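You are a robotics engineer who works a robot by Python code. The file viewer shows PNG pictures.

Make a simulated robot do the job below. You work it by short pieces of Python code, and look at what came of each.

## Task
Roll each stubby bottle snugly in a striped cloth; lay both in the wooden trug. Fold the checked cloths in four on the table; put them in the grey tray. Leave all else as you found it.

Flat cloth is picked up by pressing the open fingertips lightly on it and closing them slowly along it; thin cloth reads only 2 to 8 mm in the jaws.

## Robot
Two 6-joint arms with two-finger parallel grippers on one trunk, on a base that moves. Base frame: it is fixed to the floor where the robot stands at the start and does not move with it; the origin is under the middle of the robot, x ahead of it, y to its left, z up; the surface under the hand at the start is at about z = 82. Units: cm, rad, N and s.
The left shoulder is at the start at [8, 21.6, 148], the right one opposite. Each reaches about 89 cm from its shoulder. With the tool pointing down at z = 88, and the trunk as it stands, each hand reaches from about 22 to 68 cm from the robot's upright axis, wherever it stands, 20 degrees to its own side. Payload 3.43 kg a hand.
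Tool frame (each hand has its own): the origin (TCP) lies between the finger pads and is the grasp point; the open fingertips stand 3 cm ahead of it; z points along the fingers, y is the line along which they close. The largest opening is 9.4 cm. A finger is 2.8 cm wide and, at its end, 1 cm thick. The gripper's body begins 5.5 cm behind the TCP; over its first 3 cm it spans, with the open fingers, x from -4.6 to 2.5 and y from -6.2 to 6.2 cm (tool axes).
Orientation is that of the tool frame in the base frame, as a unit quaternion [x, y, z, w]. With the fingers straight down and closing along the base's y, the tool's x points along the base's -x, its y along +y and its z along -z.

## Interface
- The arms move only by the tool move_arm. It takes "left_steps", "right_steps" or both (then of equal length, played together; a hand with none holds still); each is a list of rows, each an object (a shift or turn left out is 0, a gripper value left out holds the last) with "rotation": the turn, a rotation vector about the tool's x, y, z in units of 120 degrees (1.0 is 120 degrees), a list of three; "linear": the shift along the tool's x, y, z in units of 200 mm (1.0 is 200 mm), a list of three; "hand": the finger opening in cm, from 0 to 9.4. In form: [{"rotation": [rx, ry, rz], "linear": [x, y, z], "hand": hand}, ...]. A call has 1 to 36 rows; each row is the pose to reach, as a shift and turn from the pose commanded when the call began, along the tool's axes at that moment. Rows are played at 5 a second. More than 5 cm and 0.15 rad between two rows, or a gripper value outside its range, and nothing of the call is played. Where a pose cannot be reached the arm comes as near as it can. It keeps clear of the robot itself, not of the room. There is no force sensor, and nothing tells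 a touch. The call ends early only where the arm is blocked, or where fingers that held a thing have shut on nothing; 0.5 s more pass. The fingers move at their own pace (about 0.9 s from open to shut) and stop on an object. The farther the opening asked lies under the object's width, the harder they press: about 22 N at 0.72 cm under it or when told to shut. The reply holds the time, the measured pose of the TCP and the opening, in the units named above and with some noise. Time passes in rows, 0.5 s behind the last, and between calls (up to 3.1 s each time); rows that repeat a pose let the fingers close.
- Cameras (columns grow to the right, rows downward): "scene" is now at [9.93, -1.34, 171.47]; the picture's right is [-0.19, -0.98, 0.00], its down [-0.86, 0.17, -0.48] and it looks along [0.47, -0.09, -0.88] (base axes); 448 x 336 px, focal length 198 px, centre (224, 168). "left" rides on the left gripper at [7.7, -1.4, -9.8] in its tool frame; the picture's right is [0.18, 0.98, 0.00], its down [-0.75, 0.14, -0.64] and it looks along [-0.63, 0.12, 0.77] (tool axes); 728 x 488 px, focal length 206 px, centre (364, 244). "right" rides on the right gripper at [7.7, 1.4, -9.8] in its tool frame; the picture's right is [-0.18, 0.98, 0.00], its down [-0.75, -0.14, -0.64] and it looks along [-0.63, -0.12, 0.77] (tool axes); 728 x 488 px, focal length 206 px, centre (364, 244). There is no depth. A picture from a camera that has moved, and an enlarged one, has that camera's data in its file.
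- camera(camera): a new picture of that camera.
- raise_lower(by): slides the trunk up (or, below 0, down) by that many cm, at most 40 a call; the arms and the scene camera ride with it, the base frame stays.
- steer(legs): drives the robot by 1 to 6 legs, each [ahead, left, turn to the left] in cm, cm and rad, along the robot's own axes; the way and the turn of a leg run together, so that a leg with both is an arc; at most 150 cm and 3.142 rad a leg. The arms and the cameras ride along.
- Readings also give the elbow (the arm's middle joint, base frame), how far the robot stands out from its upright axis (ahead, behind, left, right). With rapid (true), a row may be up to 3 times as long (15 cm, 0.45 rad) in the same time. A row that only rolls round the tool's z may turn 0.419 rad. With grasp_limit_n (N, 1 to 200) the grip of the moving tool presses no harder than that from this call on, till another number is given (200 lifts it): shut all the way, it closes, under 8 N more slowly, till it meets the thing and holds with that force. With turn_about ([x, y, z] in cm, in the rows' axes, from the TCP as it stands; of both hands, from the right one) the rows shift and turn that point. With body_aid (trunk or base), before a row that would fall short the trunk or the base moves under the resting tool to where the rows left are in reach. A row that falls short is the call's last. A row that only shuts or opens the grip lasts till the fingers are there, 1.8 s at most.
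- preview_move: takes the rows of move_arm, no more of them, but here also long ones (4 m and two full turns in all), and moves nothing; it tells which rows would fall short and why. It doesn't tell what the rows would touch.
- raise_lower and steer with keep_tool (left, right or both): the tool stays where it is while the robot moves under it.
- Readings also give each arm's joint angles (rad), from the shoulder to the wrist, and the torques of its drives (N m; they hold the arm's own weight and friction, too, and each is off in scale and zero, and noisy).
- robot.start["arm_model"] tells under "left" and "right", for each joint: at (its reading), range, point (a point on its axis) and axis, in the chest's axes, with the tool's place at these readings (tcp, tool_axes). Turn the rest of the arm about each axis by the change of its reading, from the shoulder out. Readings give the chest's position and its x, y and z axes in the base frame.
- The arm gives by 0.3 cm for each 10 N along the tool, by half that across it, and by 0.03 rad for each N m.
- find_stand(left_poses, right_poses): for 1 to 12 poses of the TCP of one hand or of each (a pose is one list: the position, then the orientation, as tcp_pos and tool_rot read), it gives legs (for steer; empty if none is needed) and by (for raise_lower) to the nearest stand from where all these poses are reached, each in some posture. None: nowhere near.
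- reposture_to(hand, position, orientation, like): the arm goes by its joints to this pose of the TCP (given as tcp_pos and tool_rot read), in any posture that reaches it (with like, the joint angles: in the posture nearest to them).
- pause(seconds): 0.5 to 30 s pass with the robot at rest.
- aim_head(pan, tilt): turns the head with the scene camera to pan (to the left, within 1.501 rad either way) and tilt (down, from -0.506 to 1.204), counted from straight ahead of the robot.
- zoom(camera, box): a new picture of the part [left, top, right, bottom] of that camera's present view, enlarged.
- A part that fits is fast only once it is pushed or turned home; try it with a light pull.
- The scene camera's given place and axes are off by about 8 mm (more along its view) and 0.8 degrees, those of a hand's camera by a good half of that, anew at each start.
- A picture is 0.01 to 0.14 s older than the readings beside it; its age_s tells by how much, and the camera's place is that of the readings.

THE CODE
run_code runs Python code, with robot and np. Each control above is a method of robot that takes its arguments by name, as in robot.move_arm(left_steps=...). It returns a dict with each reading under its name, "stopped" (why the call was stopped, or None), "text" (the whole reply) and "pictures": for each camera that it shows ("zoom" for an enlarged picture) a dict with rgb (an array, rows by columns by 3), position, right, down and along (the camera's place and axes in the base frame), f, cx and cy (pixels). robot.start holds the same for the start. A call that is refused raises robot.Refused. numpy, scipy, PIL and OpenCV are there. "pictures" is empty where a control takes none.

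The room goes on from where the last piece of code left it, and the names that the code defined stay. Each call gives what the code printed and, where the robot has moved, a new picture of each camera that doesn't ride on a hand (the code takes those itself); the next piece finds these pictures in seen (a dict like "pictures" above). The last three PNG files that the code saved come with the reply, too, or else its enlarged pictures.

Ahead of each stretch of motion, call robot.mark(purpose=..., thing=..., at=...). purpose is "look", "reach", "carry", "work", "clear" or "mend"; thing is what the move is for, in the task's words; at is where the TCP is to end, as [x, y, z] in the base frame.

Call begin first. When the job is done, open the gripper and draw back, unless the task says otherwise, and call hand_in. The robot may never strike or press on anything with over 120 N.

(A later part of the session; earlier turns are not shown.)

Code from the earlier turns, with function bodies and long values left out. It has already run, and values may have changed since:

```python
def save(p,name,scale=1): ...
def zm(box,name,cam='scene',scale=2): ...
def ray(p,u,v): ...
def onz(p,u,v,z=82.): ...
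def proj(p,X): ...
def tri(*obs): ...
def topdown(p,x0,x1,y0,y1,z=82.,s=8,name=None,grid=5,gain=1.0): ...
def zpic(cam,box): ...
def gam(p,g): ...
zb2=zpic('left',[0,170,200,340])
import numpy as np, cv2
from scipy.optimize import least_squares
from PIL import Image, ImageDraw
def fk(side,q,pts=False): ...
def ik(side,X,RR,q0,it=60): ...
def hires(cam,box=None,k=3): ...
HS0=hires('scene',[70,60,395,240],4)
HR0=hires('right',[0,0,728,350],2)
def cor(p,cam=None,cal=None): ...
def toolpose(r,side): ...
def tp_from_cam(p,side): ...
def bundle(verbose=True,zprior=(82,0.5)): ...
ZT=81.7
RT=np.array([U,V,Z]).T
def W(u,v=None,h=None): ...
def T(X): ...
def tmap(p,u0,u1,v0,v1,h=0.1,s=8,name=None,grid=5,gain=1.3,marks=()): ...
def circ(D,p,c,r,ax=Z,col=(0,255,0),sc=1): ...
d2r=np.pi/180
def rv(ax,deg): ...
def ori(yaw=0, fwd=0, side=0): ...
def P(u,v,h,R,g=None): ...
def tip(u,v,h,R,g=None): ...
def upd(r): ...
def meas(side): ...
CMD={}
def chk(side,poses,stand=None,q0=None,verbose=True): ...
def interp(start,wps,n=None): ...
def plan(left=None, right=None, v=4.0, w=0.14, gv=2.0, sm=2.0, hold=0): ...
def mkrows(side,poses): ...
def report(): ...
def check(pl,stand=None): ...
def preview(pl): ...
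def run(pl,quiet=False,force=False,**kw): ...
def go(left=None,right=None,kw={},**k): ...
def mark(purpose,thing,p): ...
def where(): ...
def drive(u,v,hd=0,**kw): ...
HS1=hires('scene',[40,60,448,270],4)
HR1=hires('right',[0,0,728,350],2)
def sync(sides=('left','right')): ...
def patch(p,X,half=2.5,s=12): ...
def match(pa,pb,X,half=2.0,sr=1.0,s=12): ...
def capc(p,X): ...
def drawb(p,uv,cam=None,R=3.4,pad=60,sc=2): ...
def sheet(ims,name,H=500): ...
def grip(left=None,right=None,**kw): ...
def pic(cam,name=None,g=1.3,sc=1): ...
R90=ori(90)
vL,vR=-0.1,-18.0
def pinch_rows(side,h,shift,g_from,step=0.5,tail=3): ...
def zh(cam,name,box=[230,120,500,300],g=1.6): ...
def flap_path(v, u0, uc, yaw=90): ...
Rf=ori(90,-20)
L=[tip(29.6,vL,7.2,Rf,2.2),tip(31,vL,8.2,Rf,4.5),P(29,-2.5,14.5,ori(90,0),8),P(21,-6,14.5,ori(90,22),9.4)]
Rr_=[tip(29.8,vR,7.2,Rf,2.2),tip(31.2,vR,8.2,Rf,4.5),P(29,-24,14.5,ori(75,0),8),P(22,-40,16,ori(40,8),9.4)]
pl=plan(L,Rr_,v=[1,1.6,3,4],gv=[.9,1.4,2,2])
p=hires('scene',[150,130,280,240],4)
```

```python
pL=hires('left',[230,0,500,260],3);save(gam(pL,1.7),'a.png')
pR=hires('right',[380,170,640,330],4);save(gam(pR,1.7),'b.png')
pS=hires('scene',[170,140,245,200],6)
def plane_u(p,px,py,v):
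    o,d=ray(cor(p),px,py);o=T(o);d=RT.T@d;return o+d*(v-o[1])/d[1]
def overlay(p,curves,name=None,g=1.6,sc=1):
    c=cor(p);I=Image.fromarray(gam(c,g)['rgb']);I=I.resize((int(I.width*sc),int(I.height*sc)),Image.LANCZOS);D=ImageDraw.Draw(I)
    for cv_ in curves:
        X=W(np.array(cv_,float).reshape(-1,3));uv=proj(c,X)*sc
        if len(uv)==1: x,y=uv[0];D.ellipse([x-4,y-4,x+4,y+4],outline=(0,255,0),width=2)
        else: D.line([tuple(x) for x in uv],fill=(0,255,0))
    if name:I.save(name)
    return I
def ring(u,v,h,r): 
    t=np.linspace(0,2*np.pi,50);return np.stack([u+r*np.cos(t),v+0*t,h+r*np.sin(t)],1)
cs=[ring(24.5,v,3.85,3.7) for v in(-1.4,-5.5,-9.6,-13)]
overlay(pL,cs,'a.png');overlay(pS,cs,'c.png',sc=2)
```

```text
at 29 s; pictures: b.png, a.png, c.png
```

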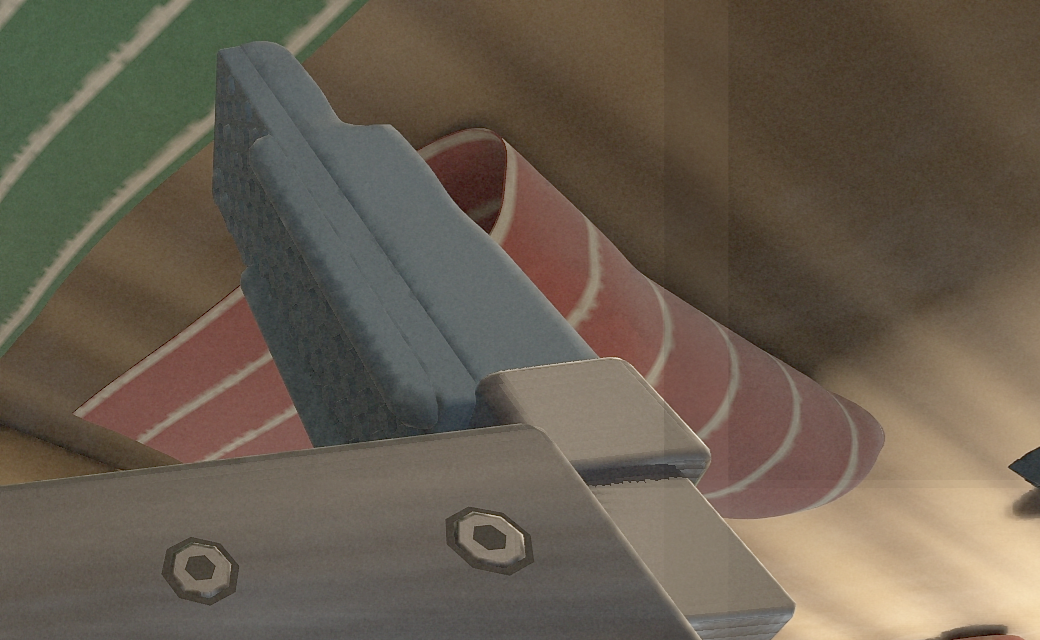

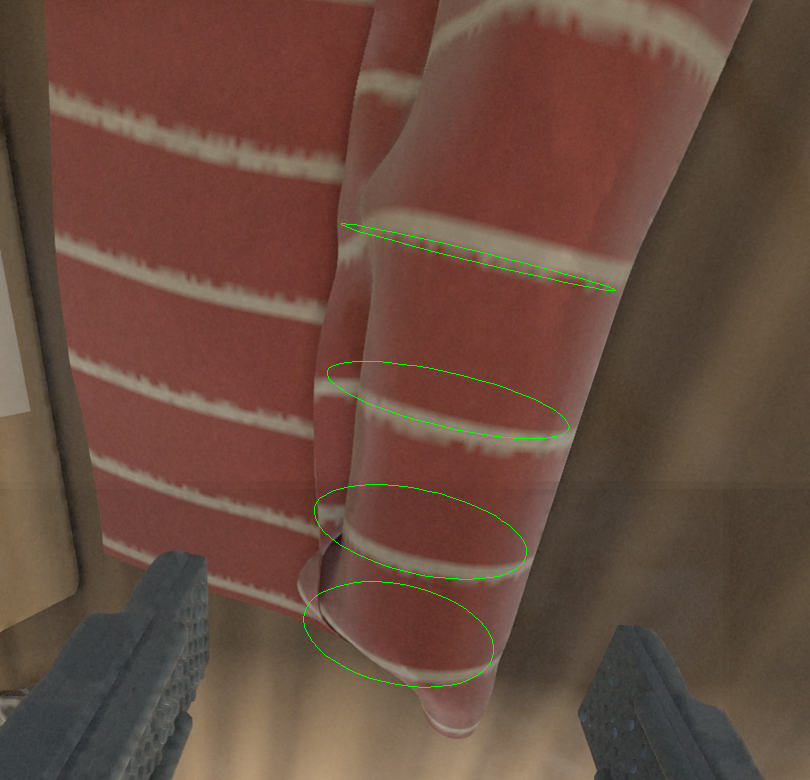

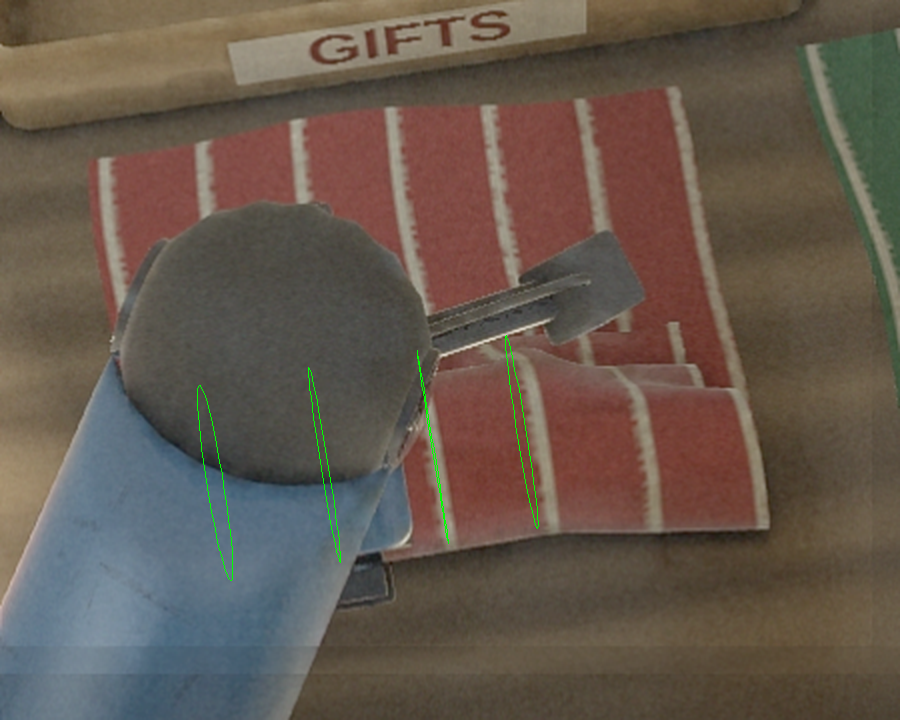

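```python
def around(uc,v,hc,f,t=0.9,g=None,back=0,yaw=90,off=0):
    R=ori(yaw,f);n=rv([0,-1,0],f)@np.array([1.,0,0])
    return (np.array([uc,v,hc])-(3-t+back)*R[:,2]+off*n,R,g)
vB=-8.4
L=[around(24.0,vB,3.8,28,back=5,g=9.2),around(24.0,vB,3.8,28,g=8.8)]
mark('reach','stubby bottle under the red flap',L[-1][0])
go(L,v=[2.5,1.8])
pic('left','a.png',1.6)
grip(left=0)
pic('left','b.png',1.6)
```

```text
left 7 rows; max err 0.00 min margin 0.45 min elbow h 26 max dq 0.09 q end [-0.65  0.07  1.53 -0.31 -1.21  2.27]
clock 30.4
left tcp [22.96 -8.3   5.56] d [-0.05  0.1  -0.09] drot [ 0.1 -0.1 -0.1] grip 8.91 tq [-1.97, 8.72, -0.66, 7.8, -0.28, 0.31, 0.01]
right tcp [ 21.94 -39.99  15.94] d [-0.06  0.01 -0.06] drot [-0. -0.  0.] grip 9.38 tq [-0.05, 11.83, 1.88, 6.94, 0.03, -0.05, -0.07]
left 1 rows; max err 0.00 min margin 0.74 min elbow h 27 max dq 0.00 q end [-0.64  0.08  1.52 -0.31 -1.21  2.27]
clock 31.6
left tcp [22.96 -8.3   5.61] d [-0.06  0.1  -0.04] drot [ 0.1 -0.1 -0.1] grip 6.7 tq [-2.0, 9.54, -0.68, 7.61, -0.3, 0.31, 0.03]
right tcp [ 21.93 -39.99  15.95] d [-0.07  0.01 -0.05] drot [-0.1 -0.  -0. ] grip 9.38 tq [-0.03, 11.71, 1.98, 6.98, 0.0, -0.05, -0.07]
at 32 s; pictures: scene, a.png, b.png
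```

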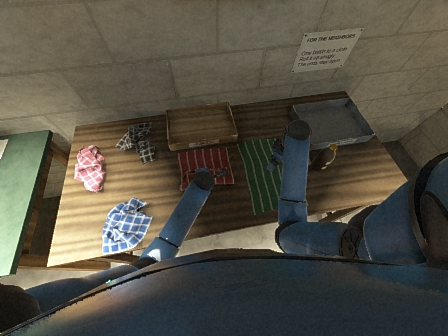

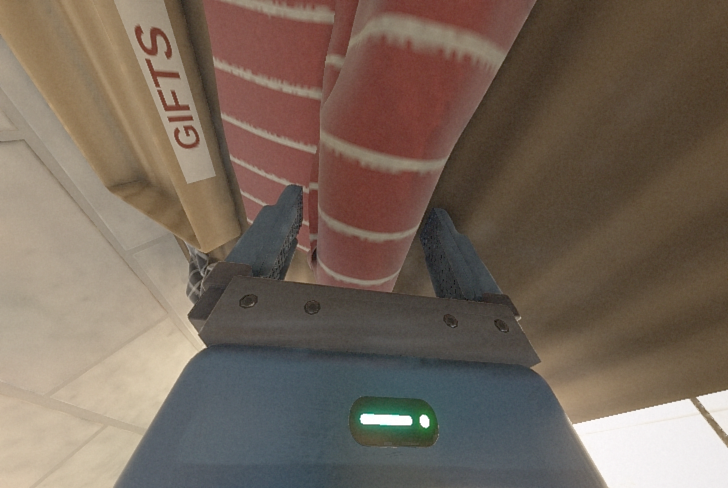

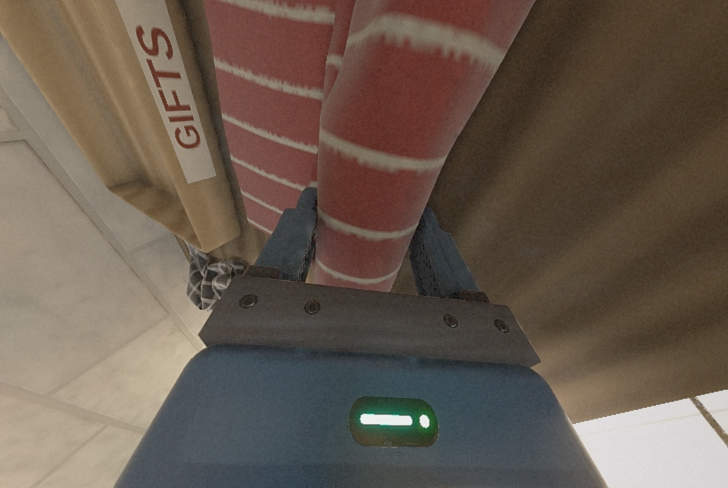

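```python
pL=hires('left',[260,0,540,300],3)
x,R=meas('left')
tips=[[x+R@np.array([a,b*3.35,3]) for a in(-1.4,1.4)] for b in(-1,1)]
cs=[ring(24.0,v,3.7,3.55) for v in(-2.2,-6.3,-10.4)]+tips
overlay(pL,cs,'a.png')
pR=hires('right',[400,170,680,330],4);overlay(pR,cs,'b.png')
```

```text
at 32 s; pictures: a.png, b.png
```

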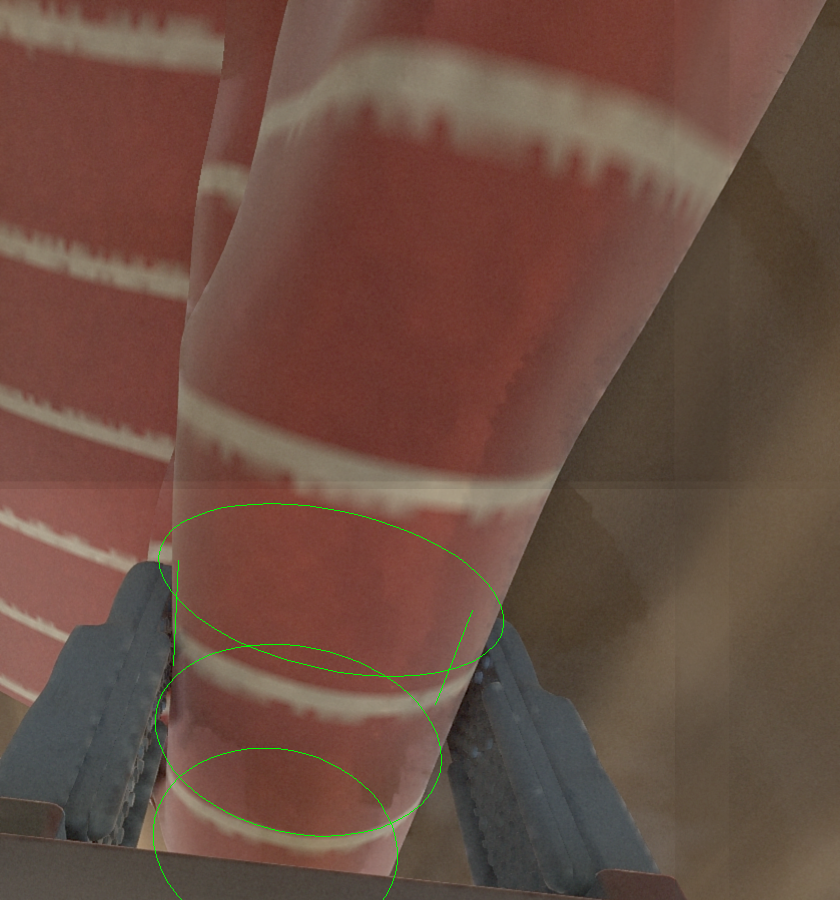

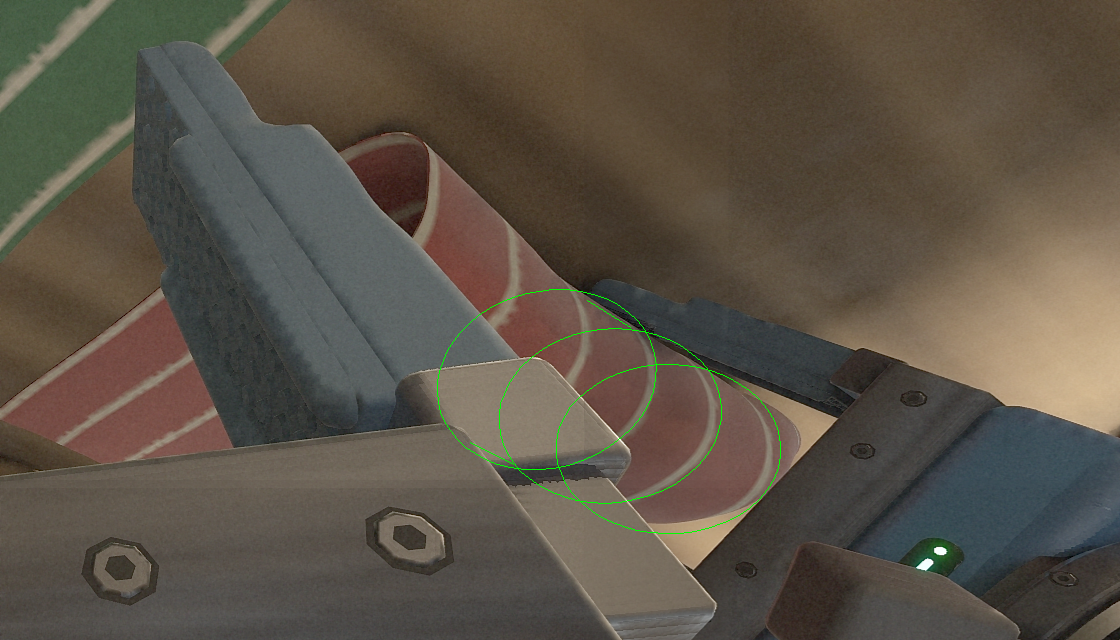

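```python
t_=0.68
L=[around(23.6,vB,4.6,28,t_,0),around(14.0,vB,4.9,28,t_,0)]
for f in np.linspace(14,-28,4):
    s=(28-f)/56
    L.append(around(14.0+s*56*d2r*3.5+s*.8,vB,4.9-s*1.12,f,t_,0))
mark('work','stubby bottle rolled in the red striped cloth',L[-1][0])
go(L,v=[1.0,2.2,2,2,2,2],w=0.11)
pic('left','a.png',1.6);pR=hires('right',[400,100,728,330],3);save(gam(pR,1.7),'b.png');p=hires('scene',[150,130,280,240],4);save(gam(p,1.3),'c.png',2)
```

```text
left 17 rows; max err 0.01 min margin 0.15 min elbow h 26 max dq 0.15 q end [-0.46  0.5   0.91  0.22 -1.86  2.05]
clock 35.3
left tcp [19.26 -8.32  5.72] d [-0.05  0.08 -0.11] drot [-0.1  0.1 -0.1] grip 6.7 tq [-2.02, 16.21, -0.62, 7.97, 0.42, -0.99, -0.02]
right tcp [ 21.99 -39.99  15.92] d [-0.01  0.01 -0.08] drot [-0. -0.  0.] grip 9.38 tq [0.18, 11.98, 1.76, 6.79, 0.03, -0.05, -0.08]
at 35 s; pictures: scene, a.png, b.png, c.png
```

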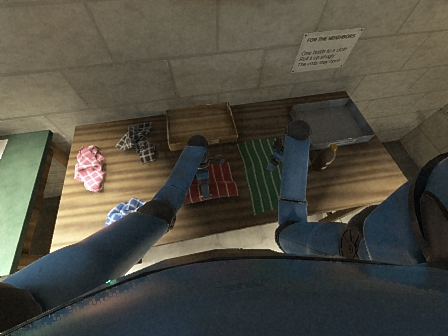

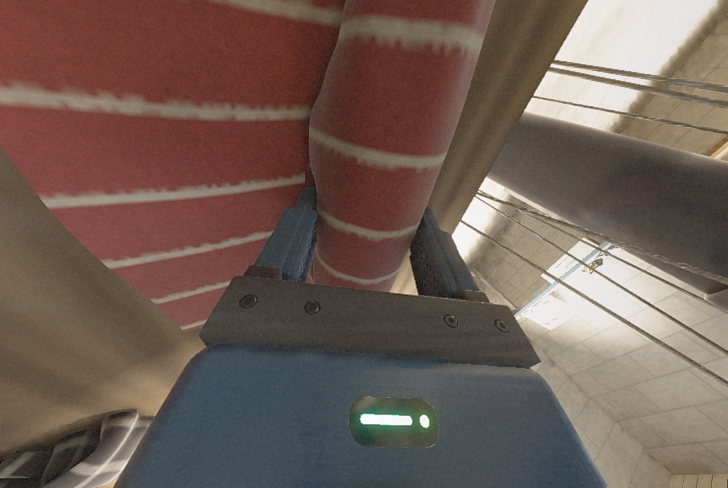

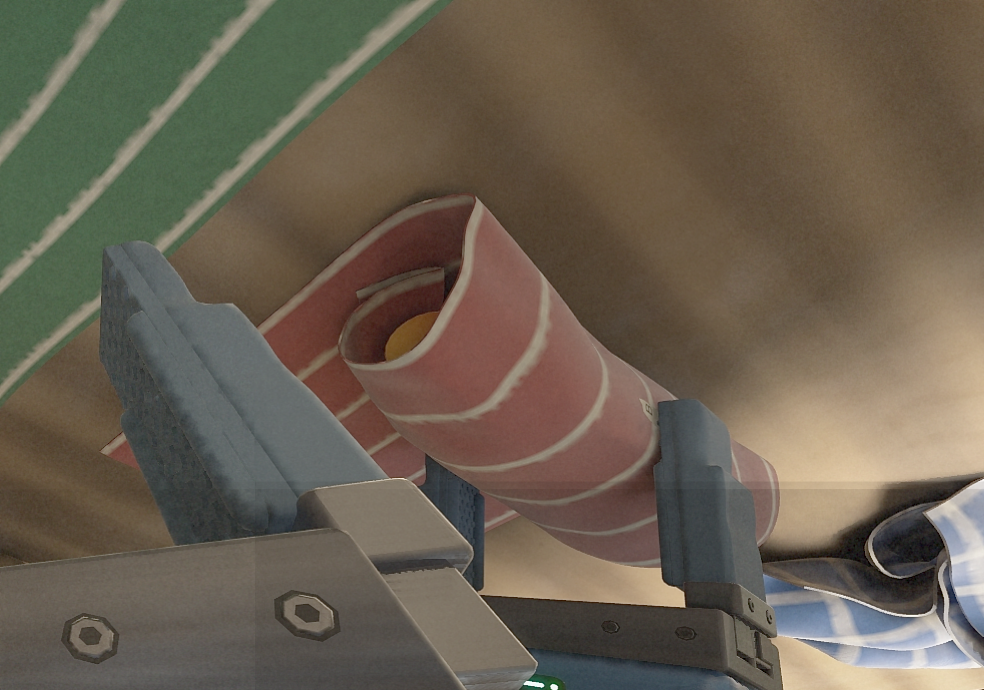

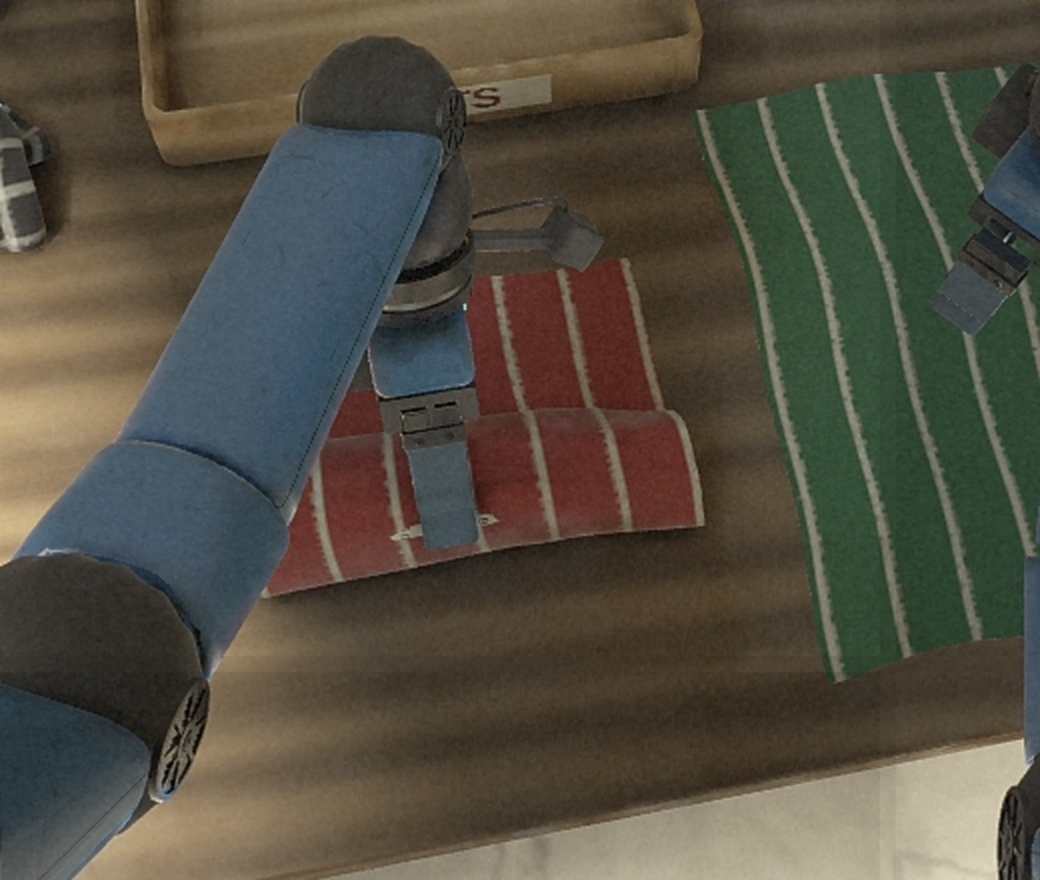

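```python
uc=18.2
L=[around(uc,vB,3.72,-28,t_,7.0),around(uc,vB,3.72,-28,t_,8.6,off=-0.45),around(uc,vB,3.72,-28,t_,9.0,back=4.0,off=-0.3),tip(17.5,vB,11.3,ori(90,-8),5),tip(12.5,vB,9.5,ori(90,6),0.0)]
mark('reach','back of the red roll',L[-1][0])
go(L,v=[2,1,2.2,3,3],gv=[4,.8,2,2.2,2.2])
pL=hires('left',[200,0,560,300],3);cs=[ring(uc,v,3.65,3.45) for v in(-2.2,-6.3,-10.4)];overlay(pL,cs,'a.png')
pR=hires('right',[400,100,728,330],3);overlay(pR,cs,'b.png');p=hires('scene',[150,130,280,240],4);overlay(p,cs,'c.png',sc=2)
```

```text
left 13 rows; max err 0.01 min margin 0.00 min elbow h 26 max dq 0.21 q end [-0.7   0.02  1.88 -0.07 -1.82  2.25]
clock 38.5
left tcp [12.16 -8.32 12.4 ] d [-0.03  0.08 -0.08] drot [ 0.2  0.1 -0.2] grip 0.0 tq [-1.33, 8.17, -0.68, 7.15, 0.07, -0.07, 0.04]
right tcp [ 21.96 -40.01  15.93] d [-0.04 -0.01 -0.07] drot [-0. -0.  0.] grip 9.38 tq [-0.05, 11.41, 1.78, 7.08, -0.01, -0.04, -0.07]
at 39 s; pictures: scene, a.png, b.png, c.png
```

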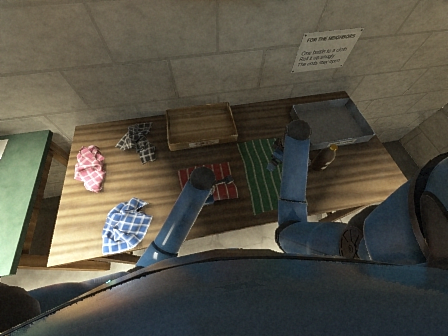

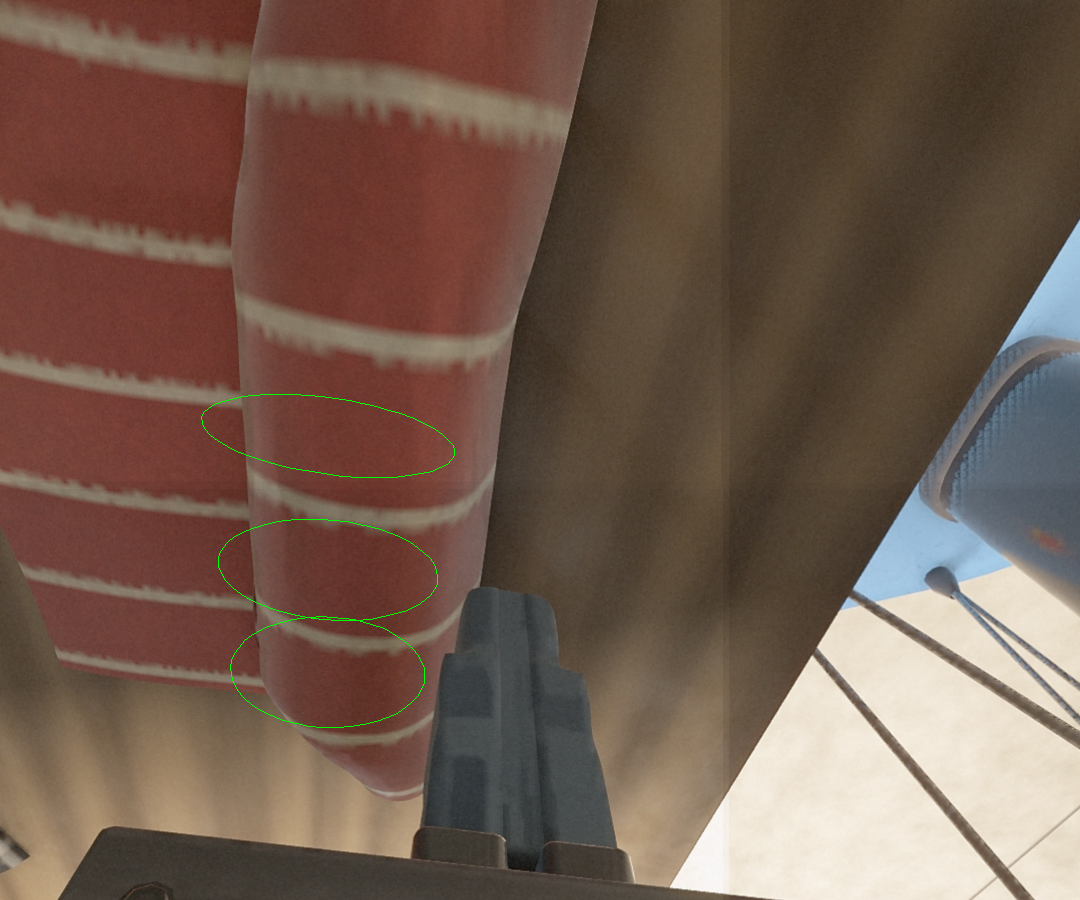

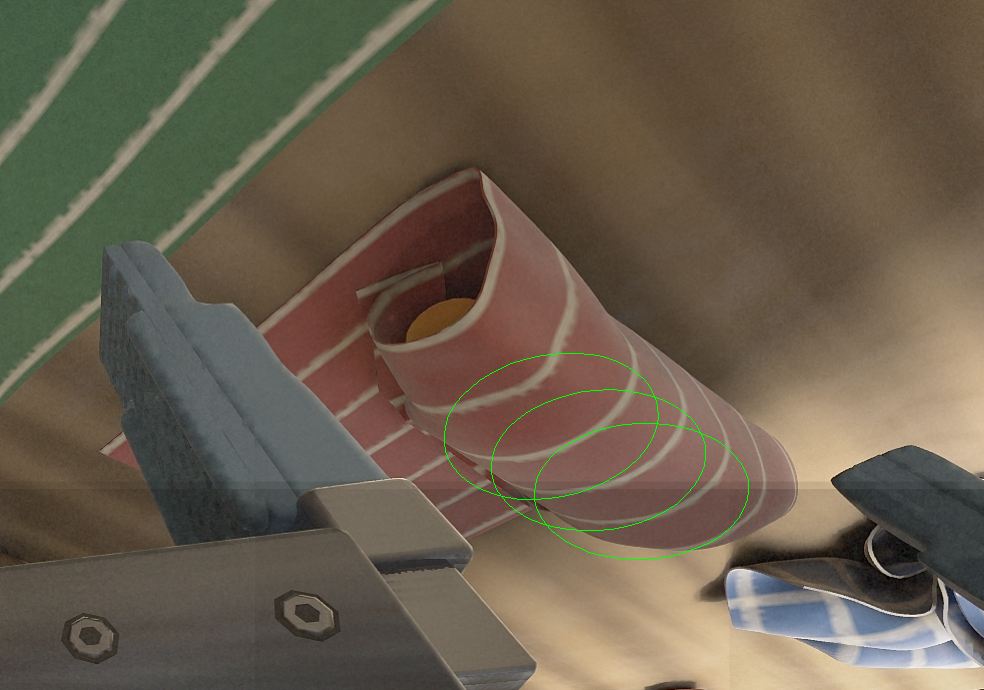

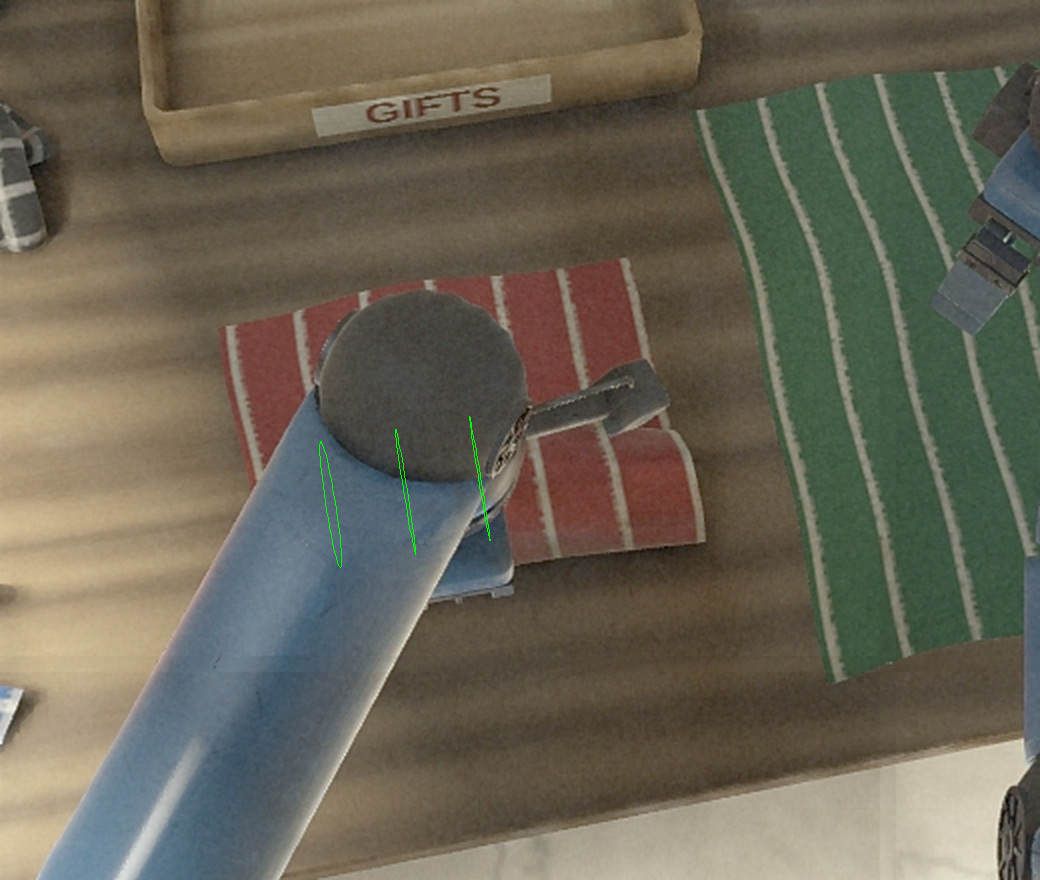

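```python
def stroke(uc0,v,a0=70,b=18,Rr=3.62,hc=3.72,Rk=3.55,yaw=90,e=0.85):
    R=ori(yaw);out=[]
    for a in np.linspace(a0,0,6):
        uc=uc0+Rk*(a0-a)*d2r;out.append(tip(uc-Rr*np.sin(a*d2r)-e,v,hc+Rr*np.cos(a*d2r),R,0))
    uc+=2*e
    for be in np.linspace(0,b,3):
        c=uc+Rk*be*d2r;out.append(tip(c+Rr*np.sin(be*d2r)+e,v,hc+Rr*np.cos(be*d2r),R,0))
    return out,c
sk,c1=stroke(17.0,vB)
pre=(sk[0][0]+[-.8,0,.6],sk[0][1],0)
mark('work','red roll',sk[-1][0])
go([pre]+sk,v=[2.2,.9,.8,.9,1.1,1.3,1.4,1.4,1.2,.9]);print(c1)
pL=hires('left',[200,0,560,300],3);cs=[ring(c1,v,3.75,3.55) for v in(-2.2,-6.3,-10.4)];overlay(pL,cs,'a.png')
pR=hires('right',[400,100,728,330],3);overlay(pR,cs,'b.png');p=hires('scene',[150,130,280,240],4);overlay(p,cs,'c.png',sc=2)
```

```text
left 18 rows; max err 0.01 min margin 0.20 min elbow h 26 max dq 0.07 q end [-0.49  0.39  1.32  0.   -1.7   2.06]
clock 42.4
left tcp [26.07 -8.37 10.07] d [-0.05  0.03 -0.09] drot [-0.1 -0.1 -0. ] grip 0.0 tq [-2.65, 13.43, -0.6, 7.74, -0.02, -0.06, 0.05]
right tcp [ 21.95 -40.    15.93] d [-0.05  0.   -0.07] drot [-0. -0.  0.] grip 9.38 tq [-0.13, 12.04, 1.88, 6.88, 0.02, -0.06, -0.07]
24.152408583230287
at 42 s; pictures: scene, a.png, b.png, c.png
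```

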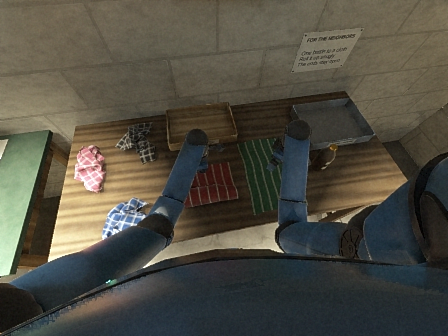

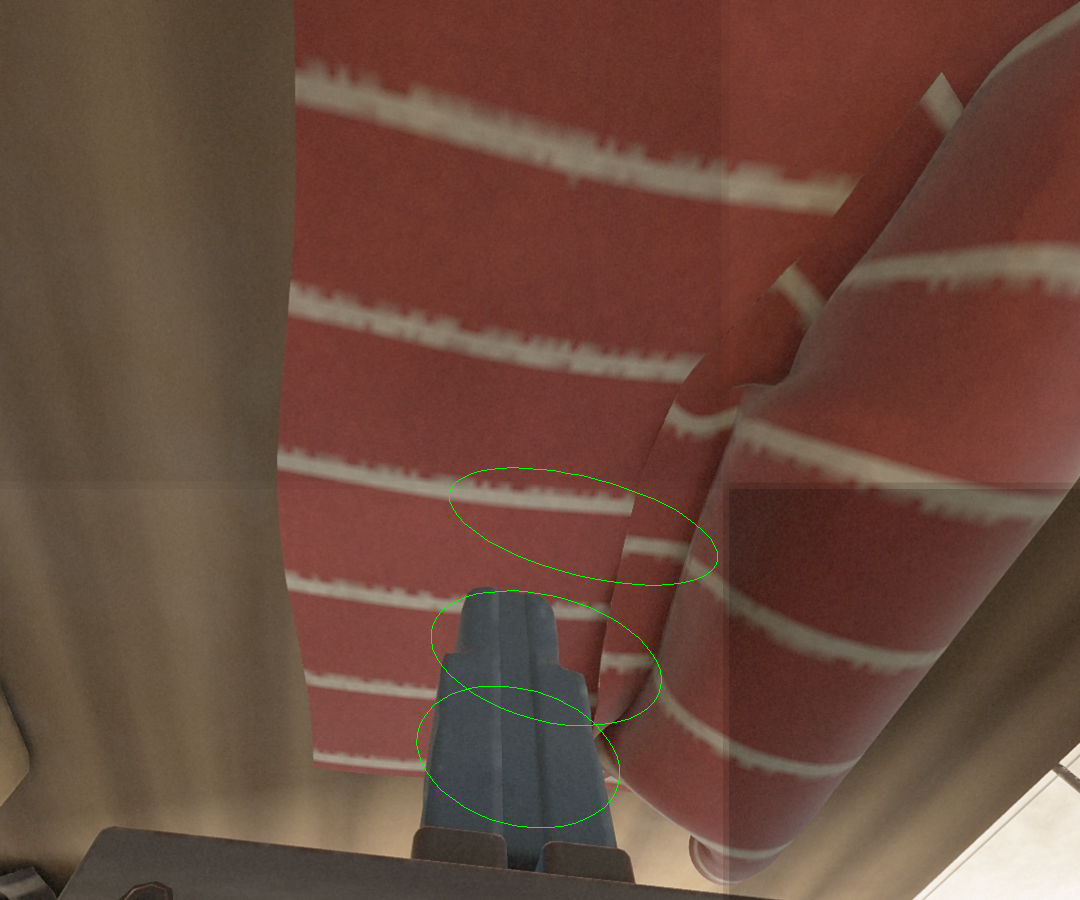

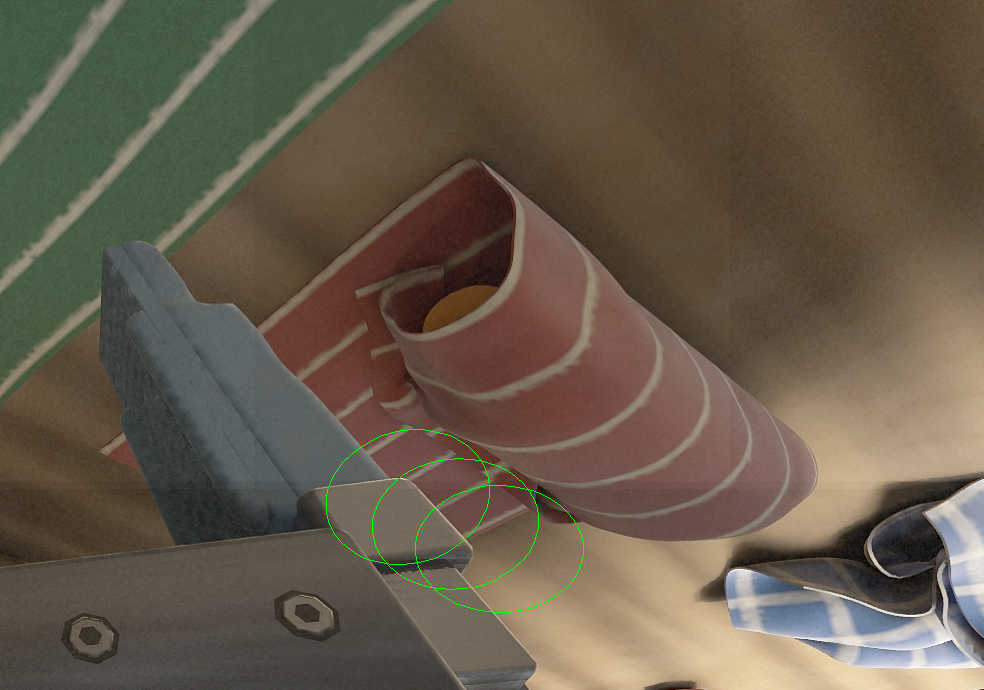

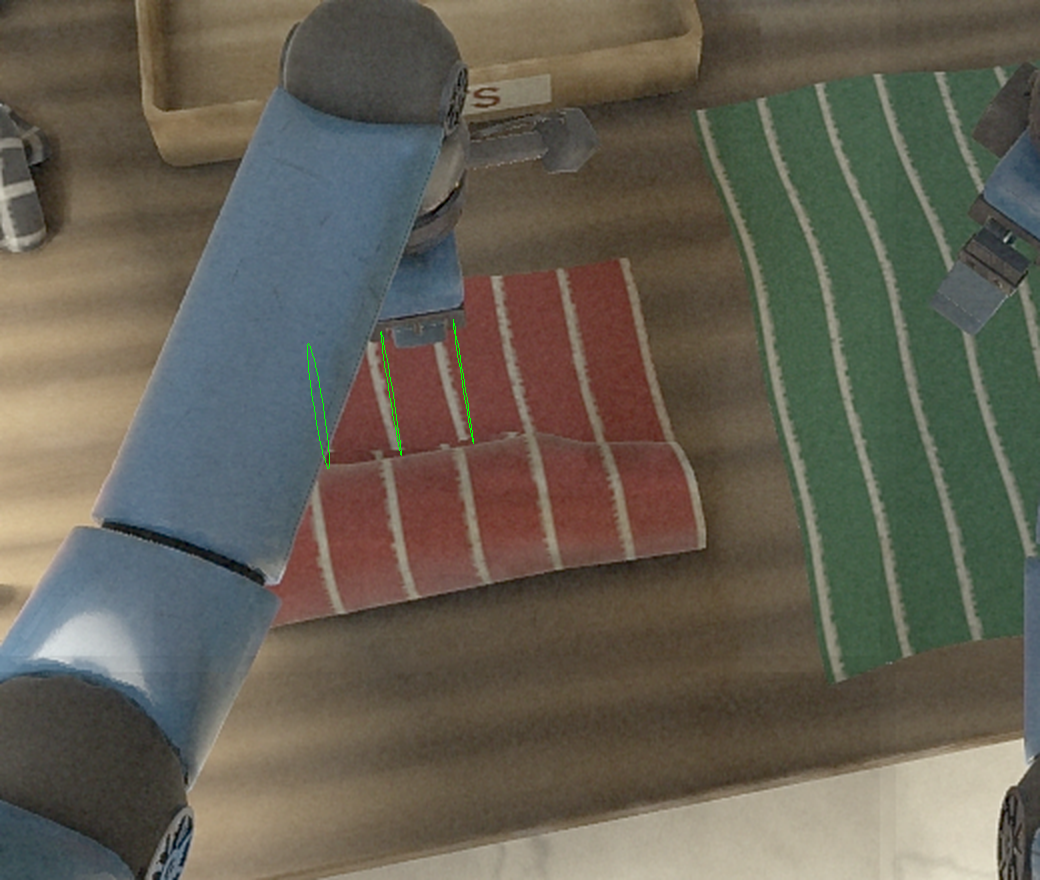

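```python
def fitroll(obs,hfix=None):
    # obs: (pic,px,py) silhouette points of a cylinder along v
    L_=[]
    for p,a,b in obs:
        o,d=ray(cor(p),a,b);o=T(o);d=RT.T@d;n=np.array([d[2],-d[0]]);n/=np.linalg.norm(n);L_.append((o[[0,2]],n,o,d))
    def res(x): return [abs((x[:2]-o)@n)-x[2] for o,n,_,_ in L_]+([(x[1]-hfix)*3] if hfix else [])
    c0=np.mean([(o+d*(3.6-o[2])/d[2])[0] for _,_,o,d in L_])
    o=least_squares(res,[c0,3.6,3.4]);print('roll u,h,R',o.x,'res',np.round(o.fun,2),'v at',[round((oo+d*(3.6-oo[2])/d[2])[1],1) for _,_,oo,d in L_]);return o.x
fitroll([(pL,690,560),(pL,663,660),(pL,938,655),(pL,862,755),(pR,690,350),(pR,740,402),(pR,640,539),(p,375/2,606/2),(p,450/2,591/2),(p,420/2,453/2)])
c=[ring(15.6,v,3.6,3.45) for v in(-2.2,-6.3,-10.4)];overlay(pL,c,'a.png');overlay(pR,c,'b.png')
print('tail end',[T(onz(cor(p),a/2,b/2,ZT+.15)) for a,b in((220,327),(497,277),(628,258))])
print('hem end',[T(onz(cor(pL),a,b,ZT+.4)) for a,b in((940,73),(790,263),(670,402),(623,545),(601,660))])
print('trug top',tri((cor(HS1),521,337),(cor(HS0),409,272),(cor(HR1),1428,415),(cor(HR0),1240,513)))
```

```text
roll u,h,R [16.5   2.75  3.59] res [ 0.18 -0.27  0.08  0.09 -0.26 -0.41 -0.21  0.31  0.23  0.26] v at [np.float64(-9.7), np.float64(-6.5), np.float64(-8.2), np.float64(-3.9), np.float64(-10.4), np.float64(-5.5), np.float64(3.1), np.float64(-3.8), np.float64(-7.8), np.float64(-7.4)]
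tail end [array([32.15,  3.33,  0.15]), array([ 32.54, -13.59,   0.15]), array([ 32.4 , -21.77,   0.15])]
hem end [array([ 18.57, -19.94,   0.4 ]), array([ 20.16, -16.35,   0.4 ]), array([ 21.97, -12.85,   0.4 ]), array([21.96, -8.58,  0.4 ]), array([21.37, -4.15,  0.4 ])]
trug top (array([82.76, 10.62, 87.29]), [0.25, 0.11, 0.22, 0.41])
at 42 s; pictures: a.png, b.png
```

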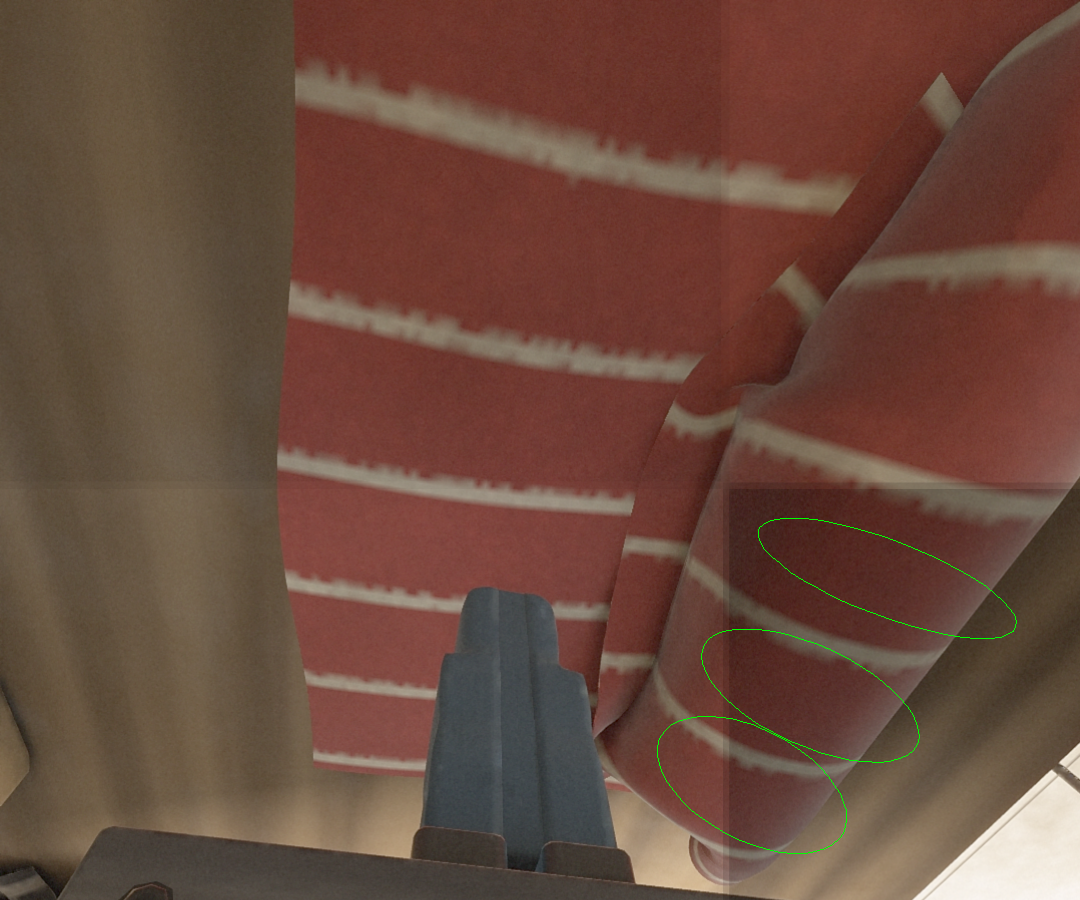

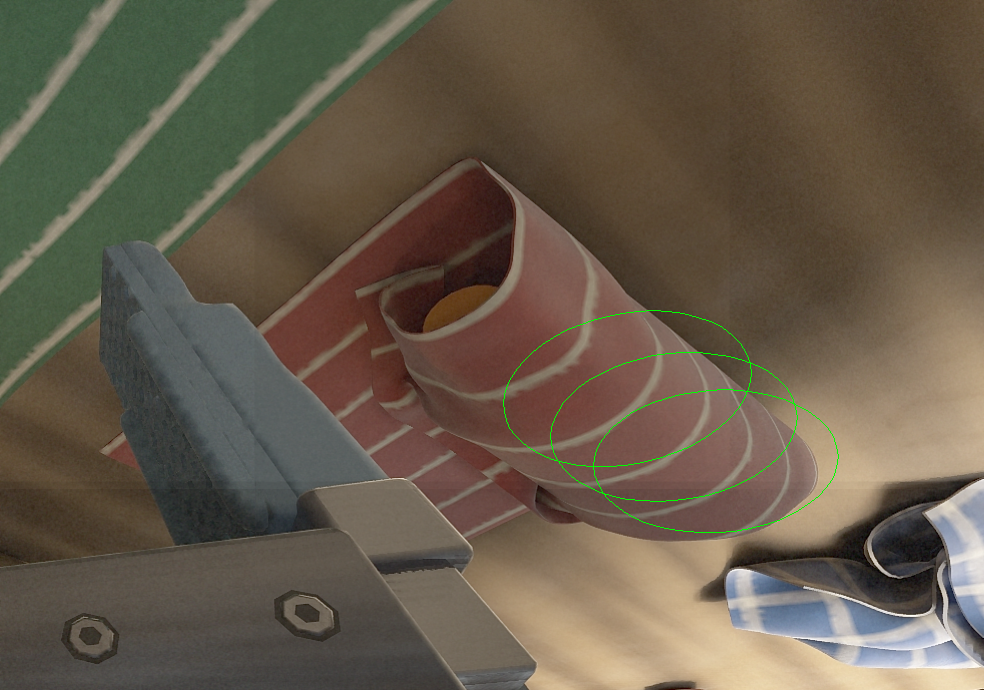

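```python
ob=[(pL,938,655),(pL,862,755),(pL,1040,520),(pR,690,350),(pR,740,402),(p,375/2,606/2),(p,450/2,591/2)]
for R_ in(3.3,3.45,3.6):
    L_=[]
    for pp,a,b in ob:
        o,d=ray(cor(pp),a,b);o=T(o);d=RT.T@d;n=np.array([d[2],-d[0]]);n/=np.linalg.norm(n);L_.append((o[[0,2]],n))
    o=least_squares(lambda x:[abs((x-o)@n)-R_ for o,n in L_],[16.3,3.5]);print(R_,o.x,o.fun)
print([np.round(n,2) for o,n in L_])
# bare bottle outline from the earlier picture of the standing bottle
c=cor(zb2,'left')
for a,b in((290,141),(190,202),(440,235),(340,318),(125,243),(420,252)):
    o,d=ray(c,a,b);o=T(o);d=RT.T@d;n=np.array([d[1],-d[0]]);n/=np.linalg.norm(n);s=((np.array([27.75,18.65])-o[:2])@d[:2])/(d[:2]@d[:2]);print(round((np.array([27.75,18.65])-o[:2])@n,2),'at h',round(o[2]+s*d[2],1))
```

```text
3.3 [16.18  2.79] [ 0.1   0.12  0.08 -0.29 -0.44  0.31  0.23]
3.45 [16.34  2.75] [ 0.1   0.12  0.07 -0.28 -0.43  0.3   0.22]
3.6 [16.5   2.71] [ 0.1   0.11  0.07 -0.27 -0.41  0.29  0.21]
[array([-0.72,  0.69]), array([-0.72,  0.69]), array([-0.72,  0.69]), array([-1.  ,  0.05]), array([-1.  ,  0.04]), array([-0.95, -0.32]), array([-0.95, -0.32])]
-3.39 at h 4.4
-3.29 at h 8.8
3.42 at h 4.5
3.3 at h 10.3
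-3.19 at h 11.2
3.4 at h 5.8
at 42 s; pictures: none, as the robot has not moved
```

```python
def stroke2(uc0,v,h0=1.2,aend=0,b=15,Rr=3.45,hc=3.42,Rk=3.45,yaw=90):
    R=ori(yaw);off=4.69;out=[tip(uc0-Rr+off,v,h0,R,9.4)];u1=uc0+(hc-h0)
    for a in np.linspace(90,aend,7):
        c=u1+Rk*(90-a)*d2r;out.append(tip(c-Rr*np.sin(a*d2r)+off,v,hc+Rr*np.cos(a*d2r),R,9.4))
    if aend==0 and b is not None:
        uc=c+0.8
        for be in np.linspace(0,b,2):
            c=uc+Rk*be*d2r;out.append(tip(c+Rr*np.sin(be*d2r)+.8+off,v,hc+Rr*np.cos(be*d2r),R,9.4))
    return out,c
sk,c1=stroke2(16.4,vB)
pre=[tip(24,vB,9.3,R90,4.5),tip(17.2,vB,9.0,R90,9.4),tip(16.9,vB,1.3,R90,9.4)]
mark('mend','red roll',sk[-1][0])
go(pre+sk,v=[3,3,2.8,1,1,1.1,1.2,1.3,1.4,1.5,1.5,1.3,.9],gv=2.5);print(c1)
pL=hires('left',[200,0,560,300],3);cs=[ring(c1,v,3.45,3.5) for v in(-2.2,-6.3,-10.4)];overlay(pL,cs,'a.png')
pR=hires('right',[400,100,728,330],3);overlay(pR,cs,'b.png');p=hires('scene',[150,130,280,240],4);overlay(p,cs,'c.png',sc=2)
```

```text
left 24 rows; max err 0.01 min margin 0.18 min elbow h 27 max dq 0.09 q end [-0.44  0.57  1.01  0.   -1.57  2.01]
clock 47.5
left tcp [32.11 -8.33  9.87] d [-0.02  0.07  0.12] drot [-0.2  0.2 -0. ] grip 9.38 tq [-1.44, 15.11, -0.66, 6.54, -0.1, 0.1, 0.0]
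right tcp [ 21.91 -40.    15.95] d [-0.09 -0.   -0.05] drot [-0.1 -0.  -0. ] grip 9.38 tq [0.0, 11.75, 1.84, 7.01, 0.03, -0.09, -0.06]
25.742455215349455
at 48 s; pictures: scene, a.png, b.png, c.png
```

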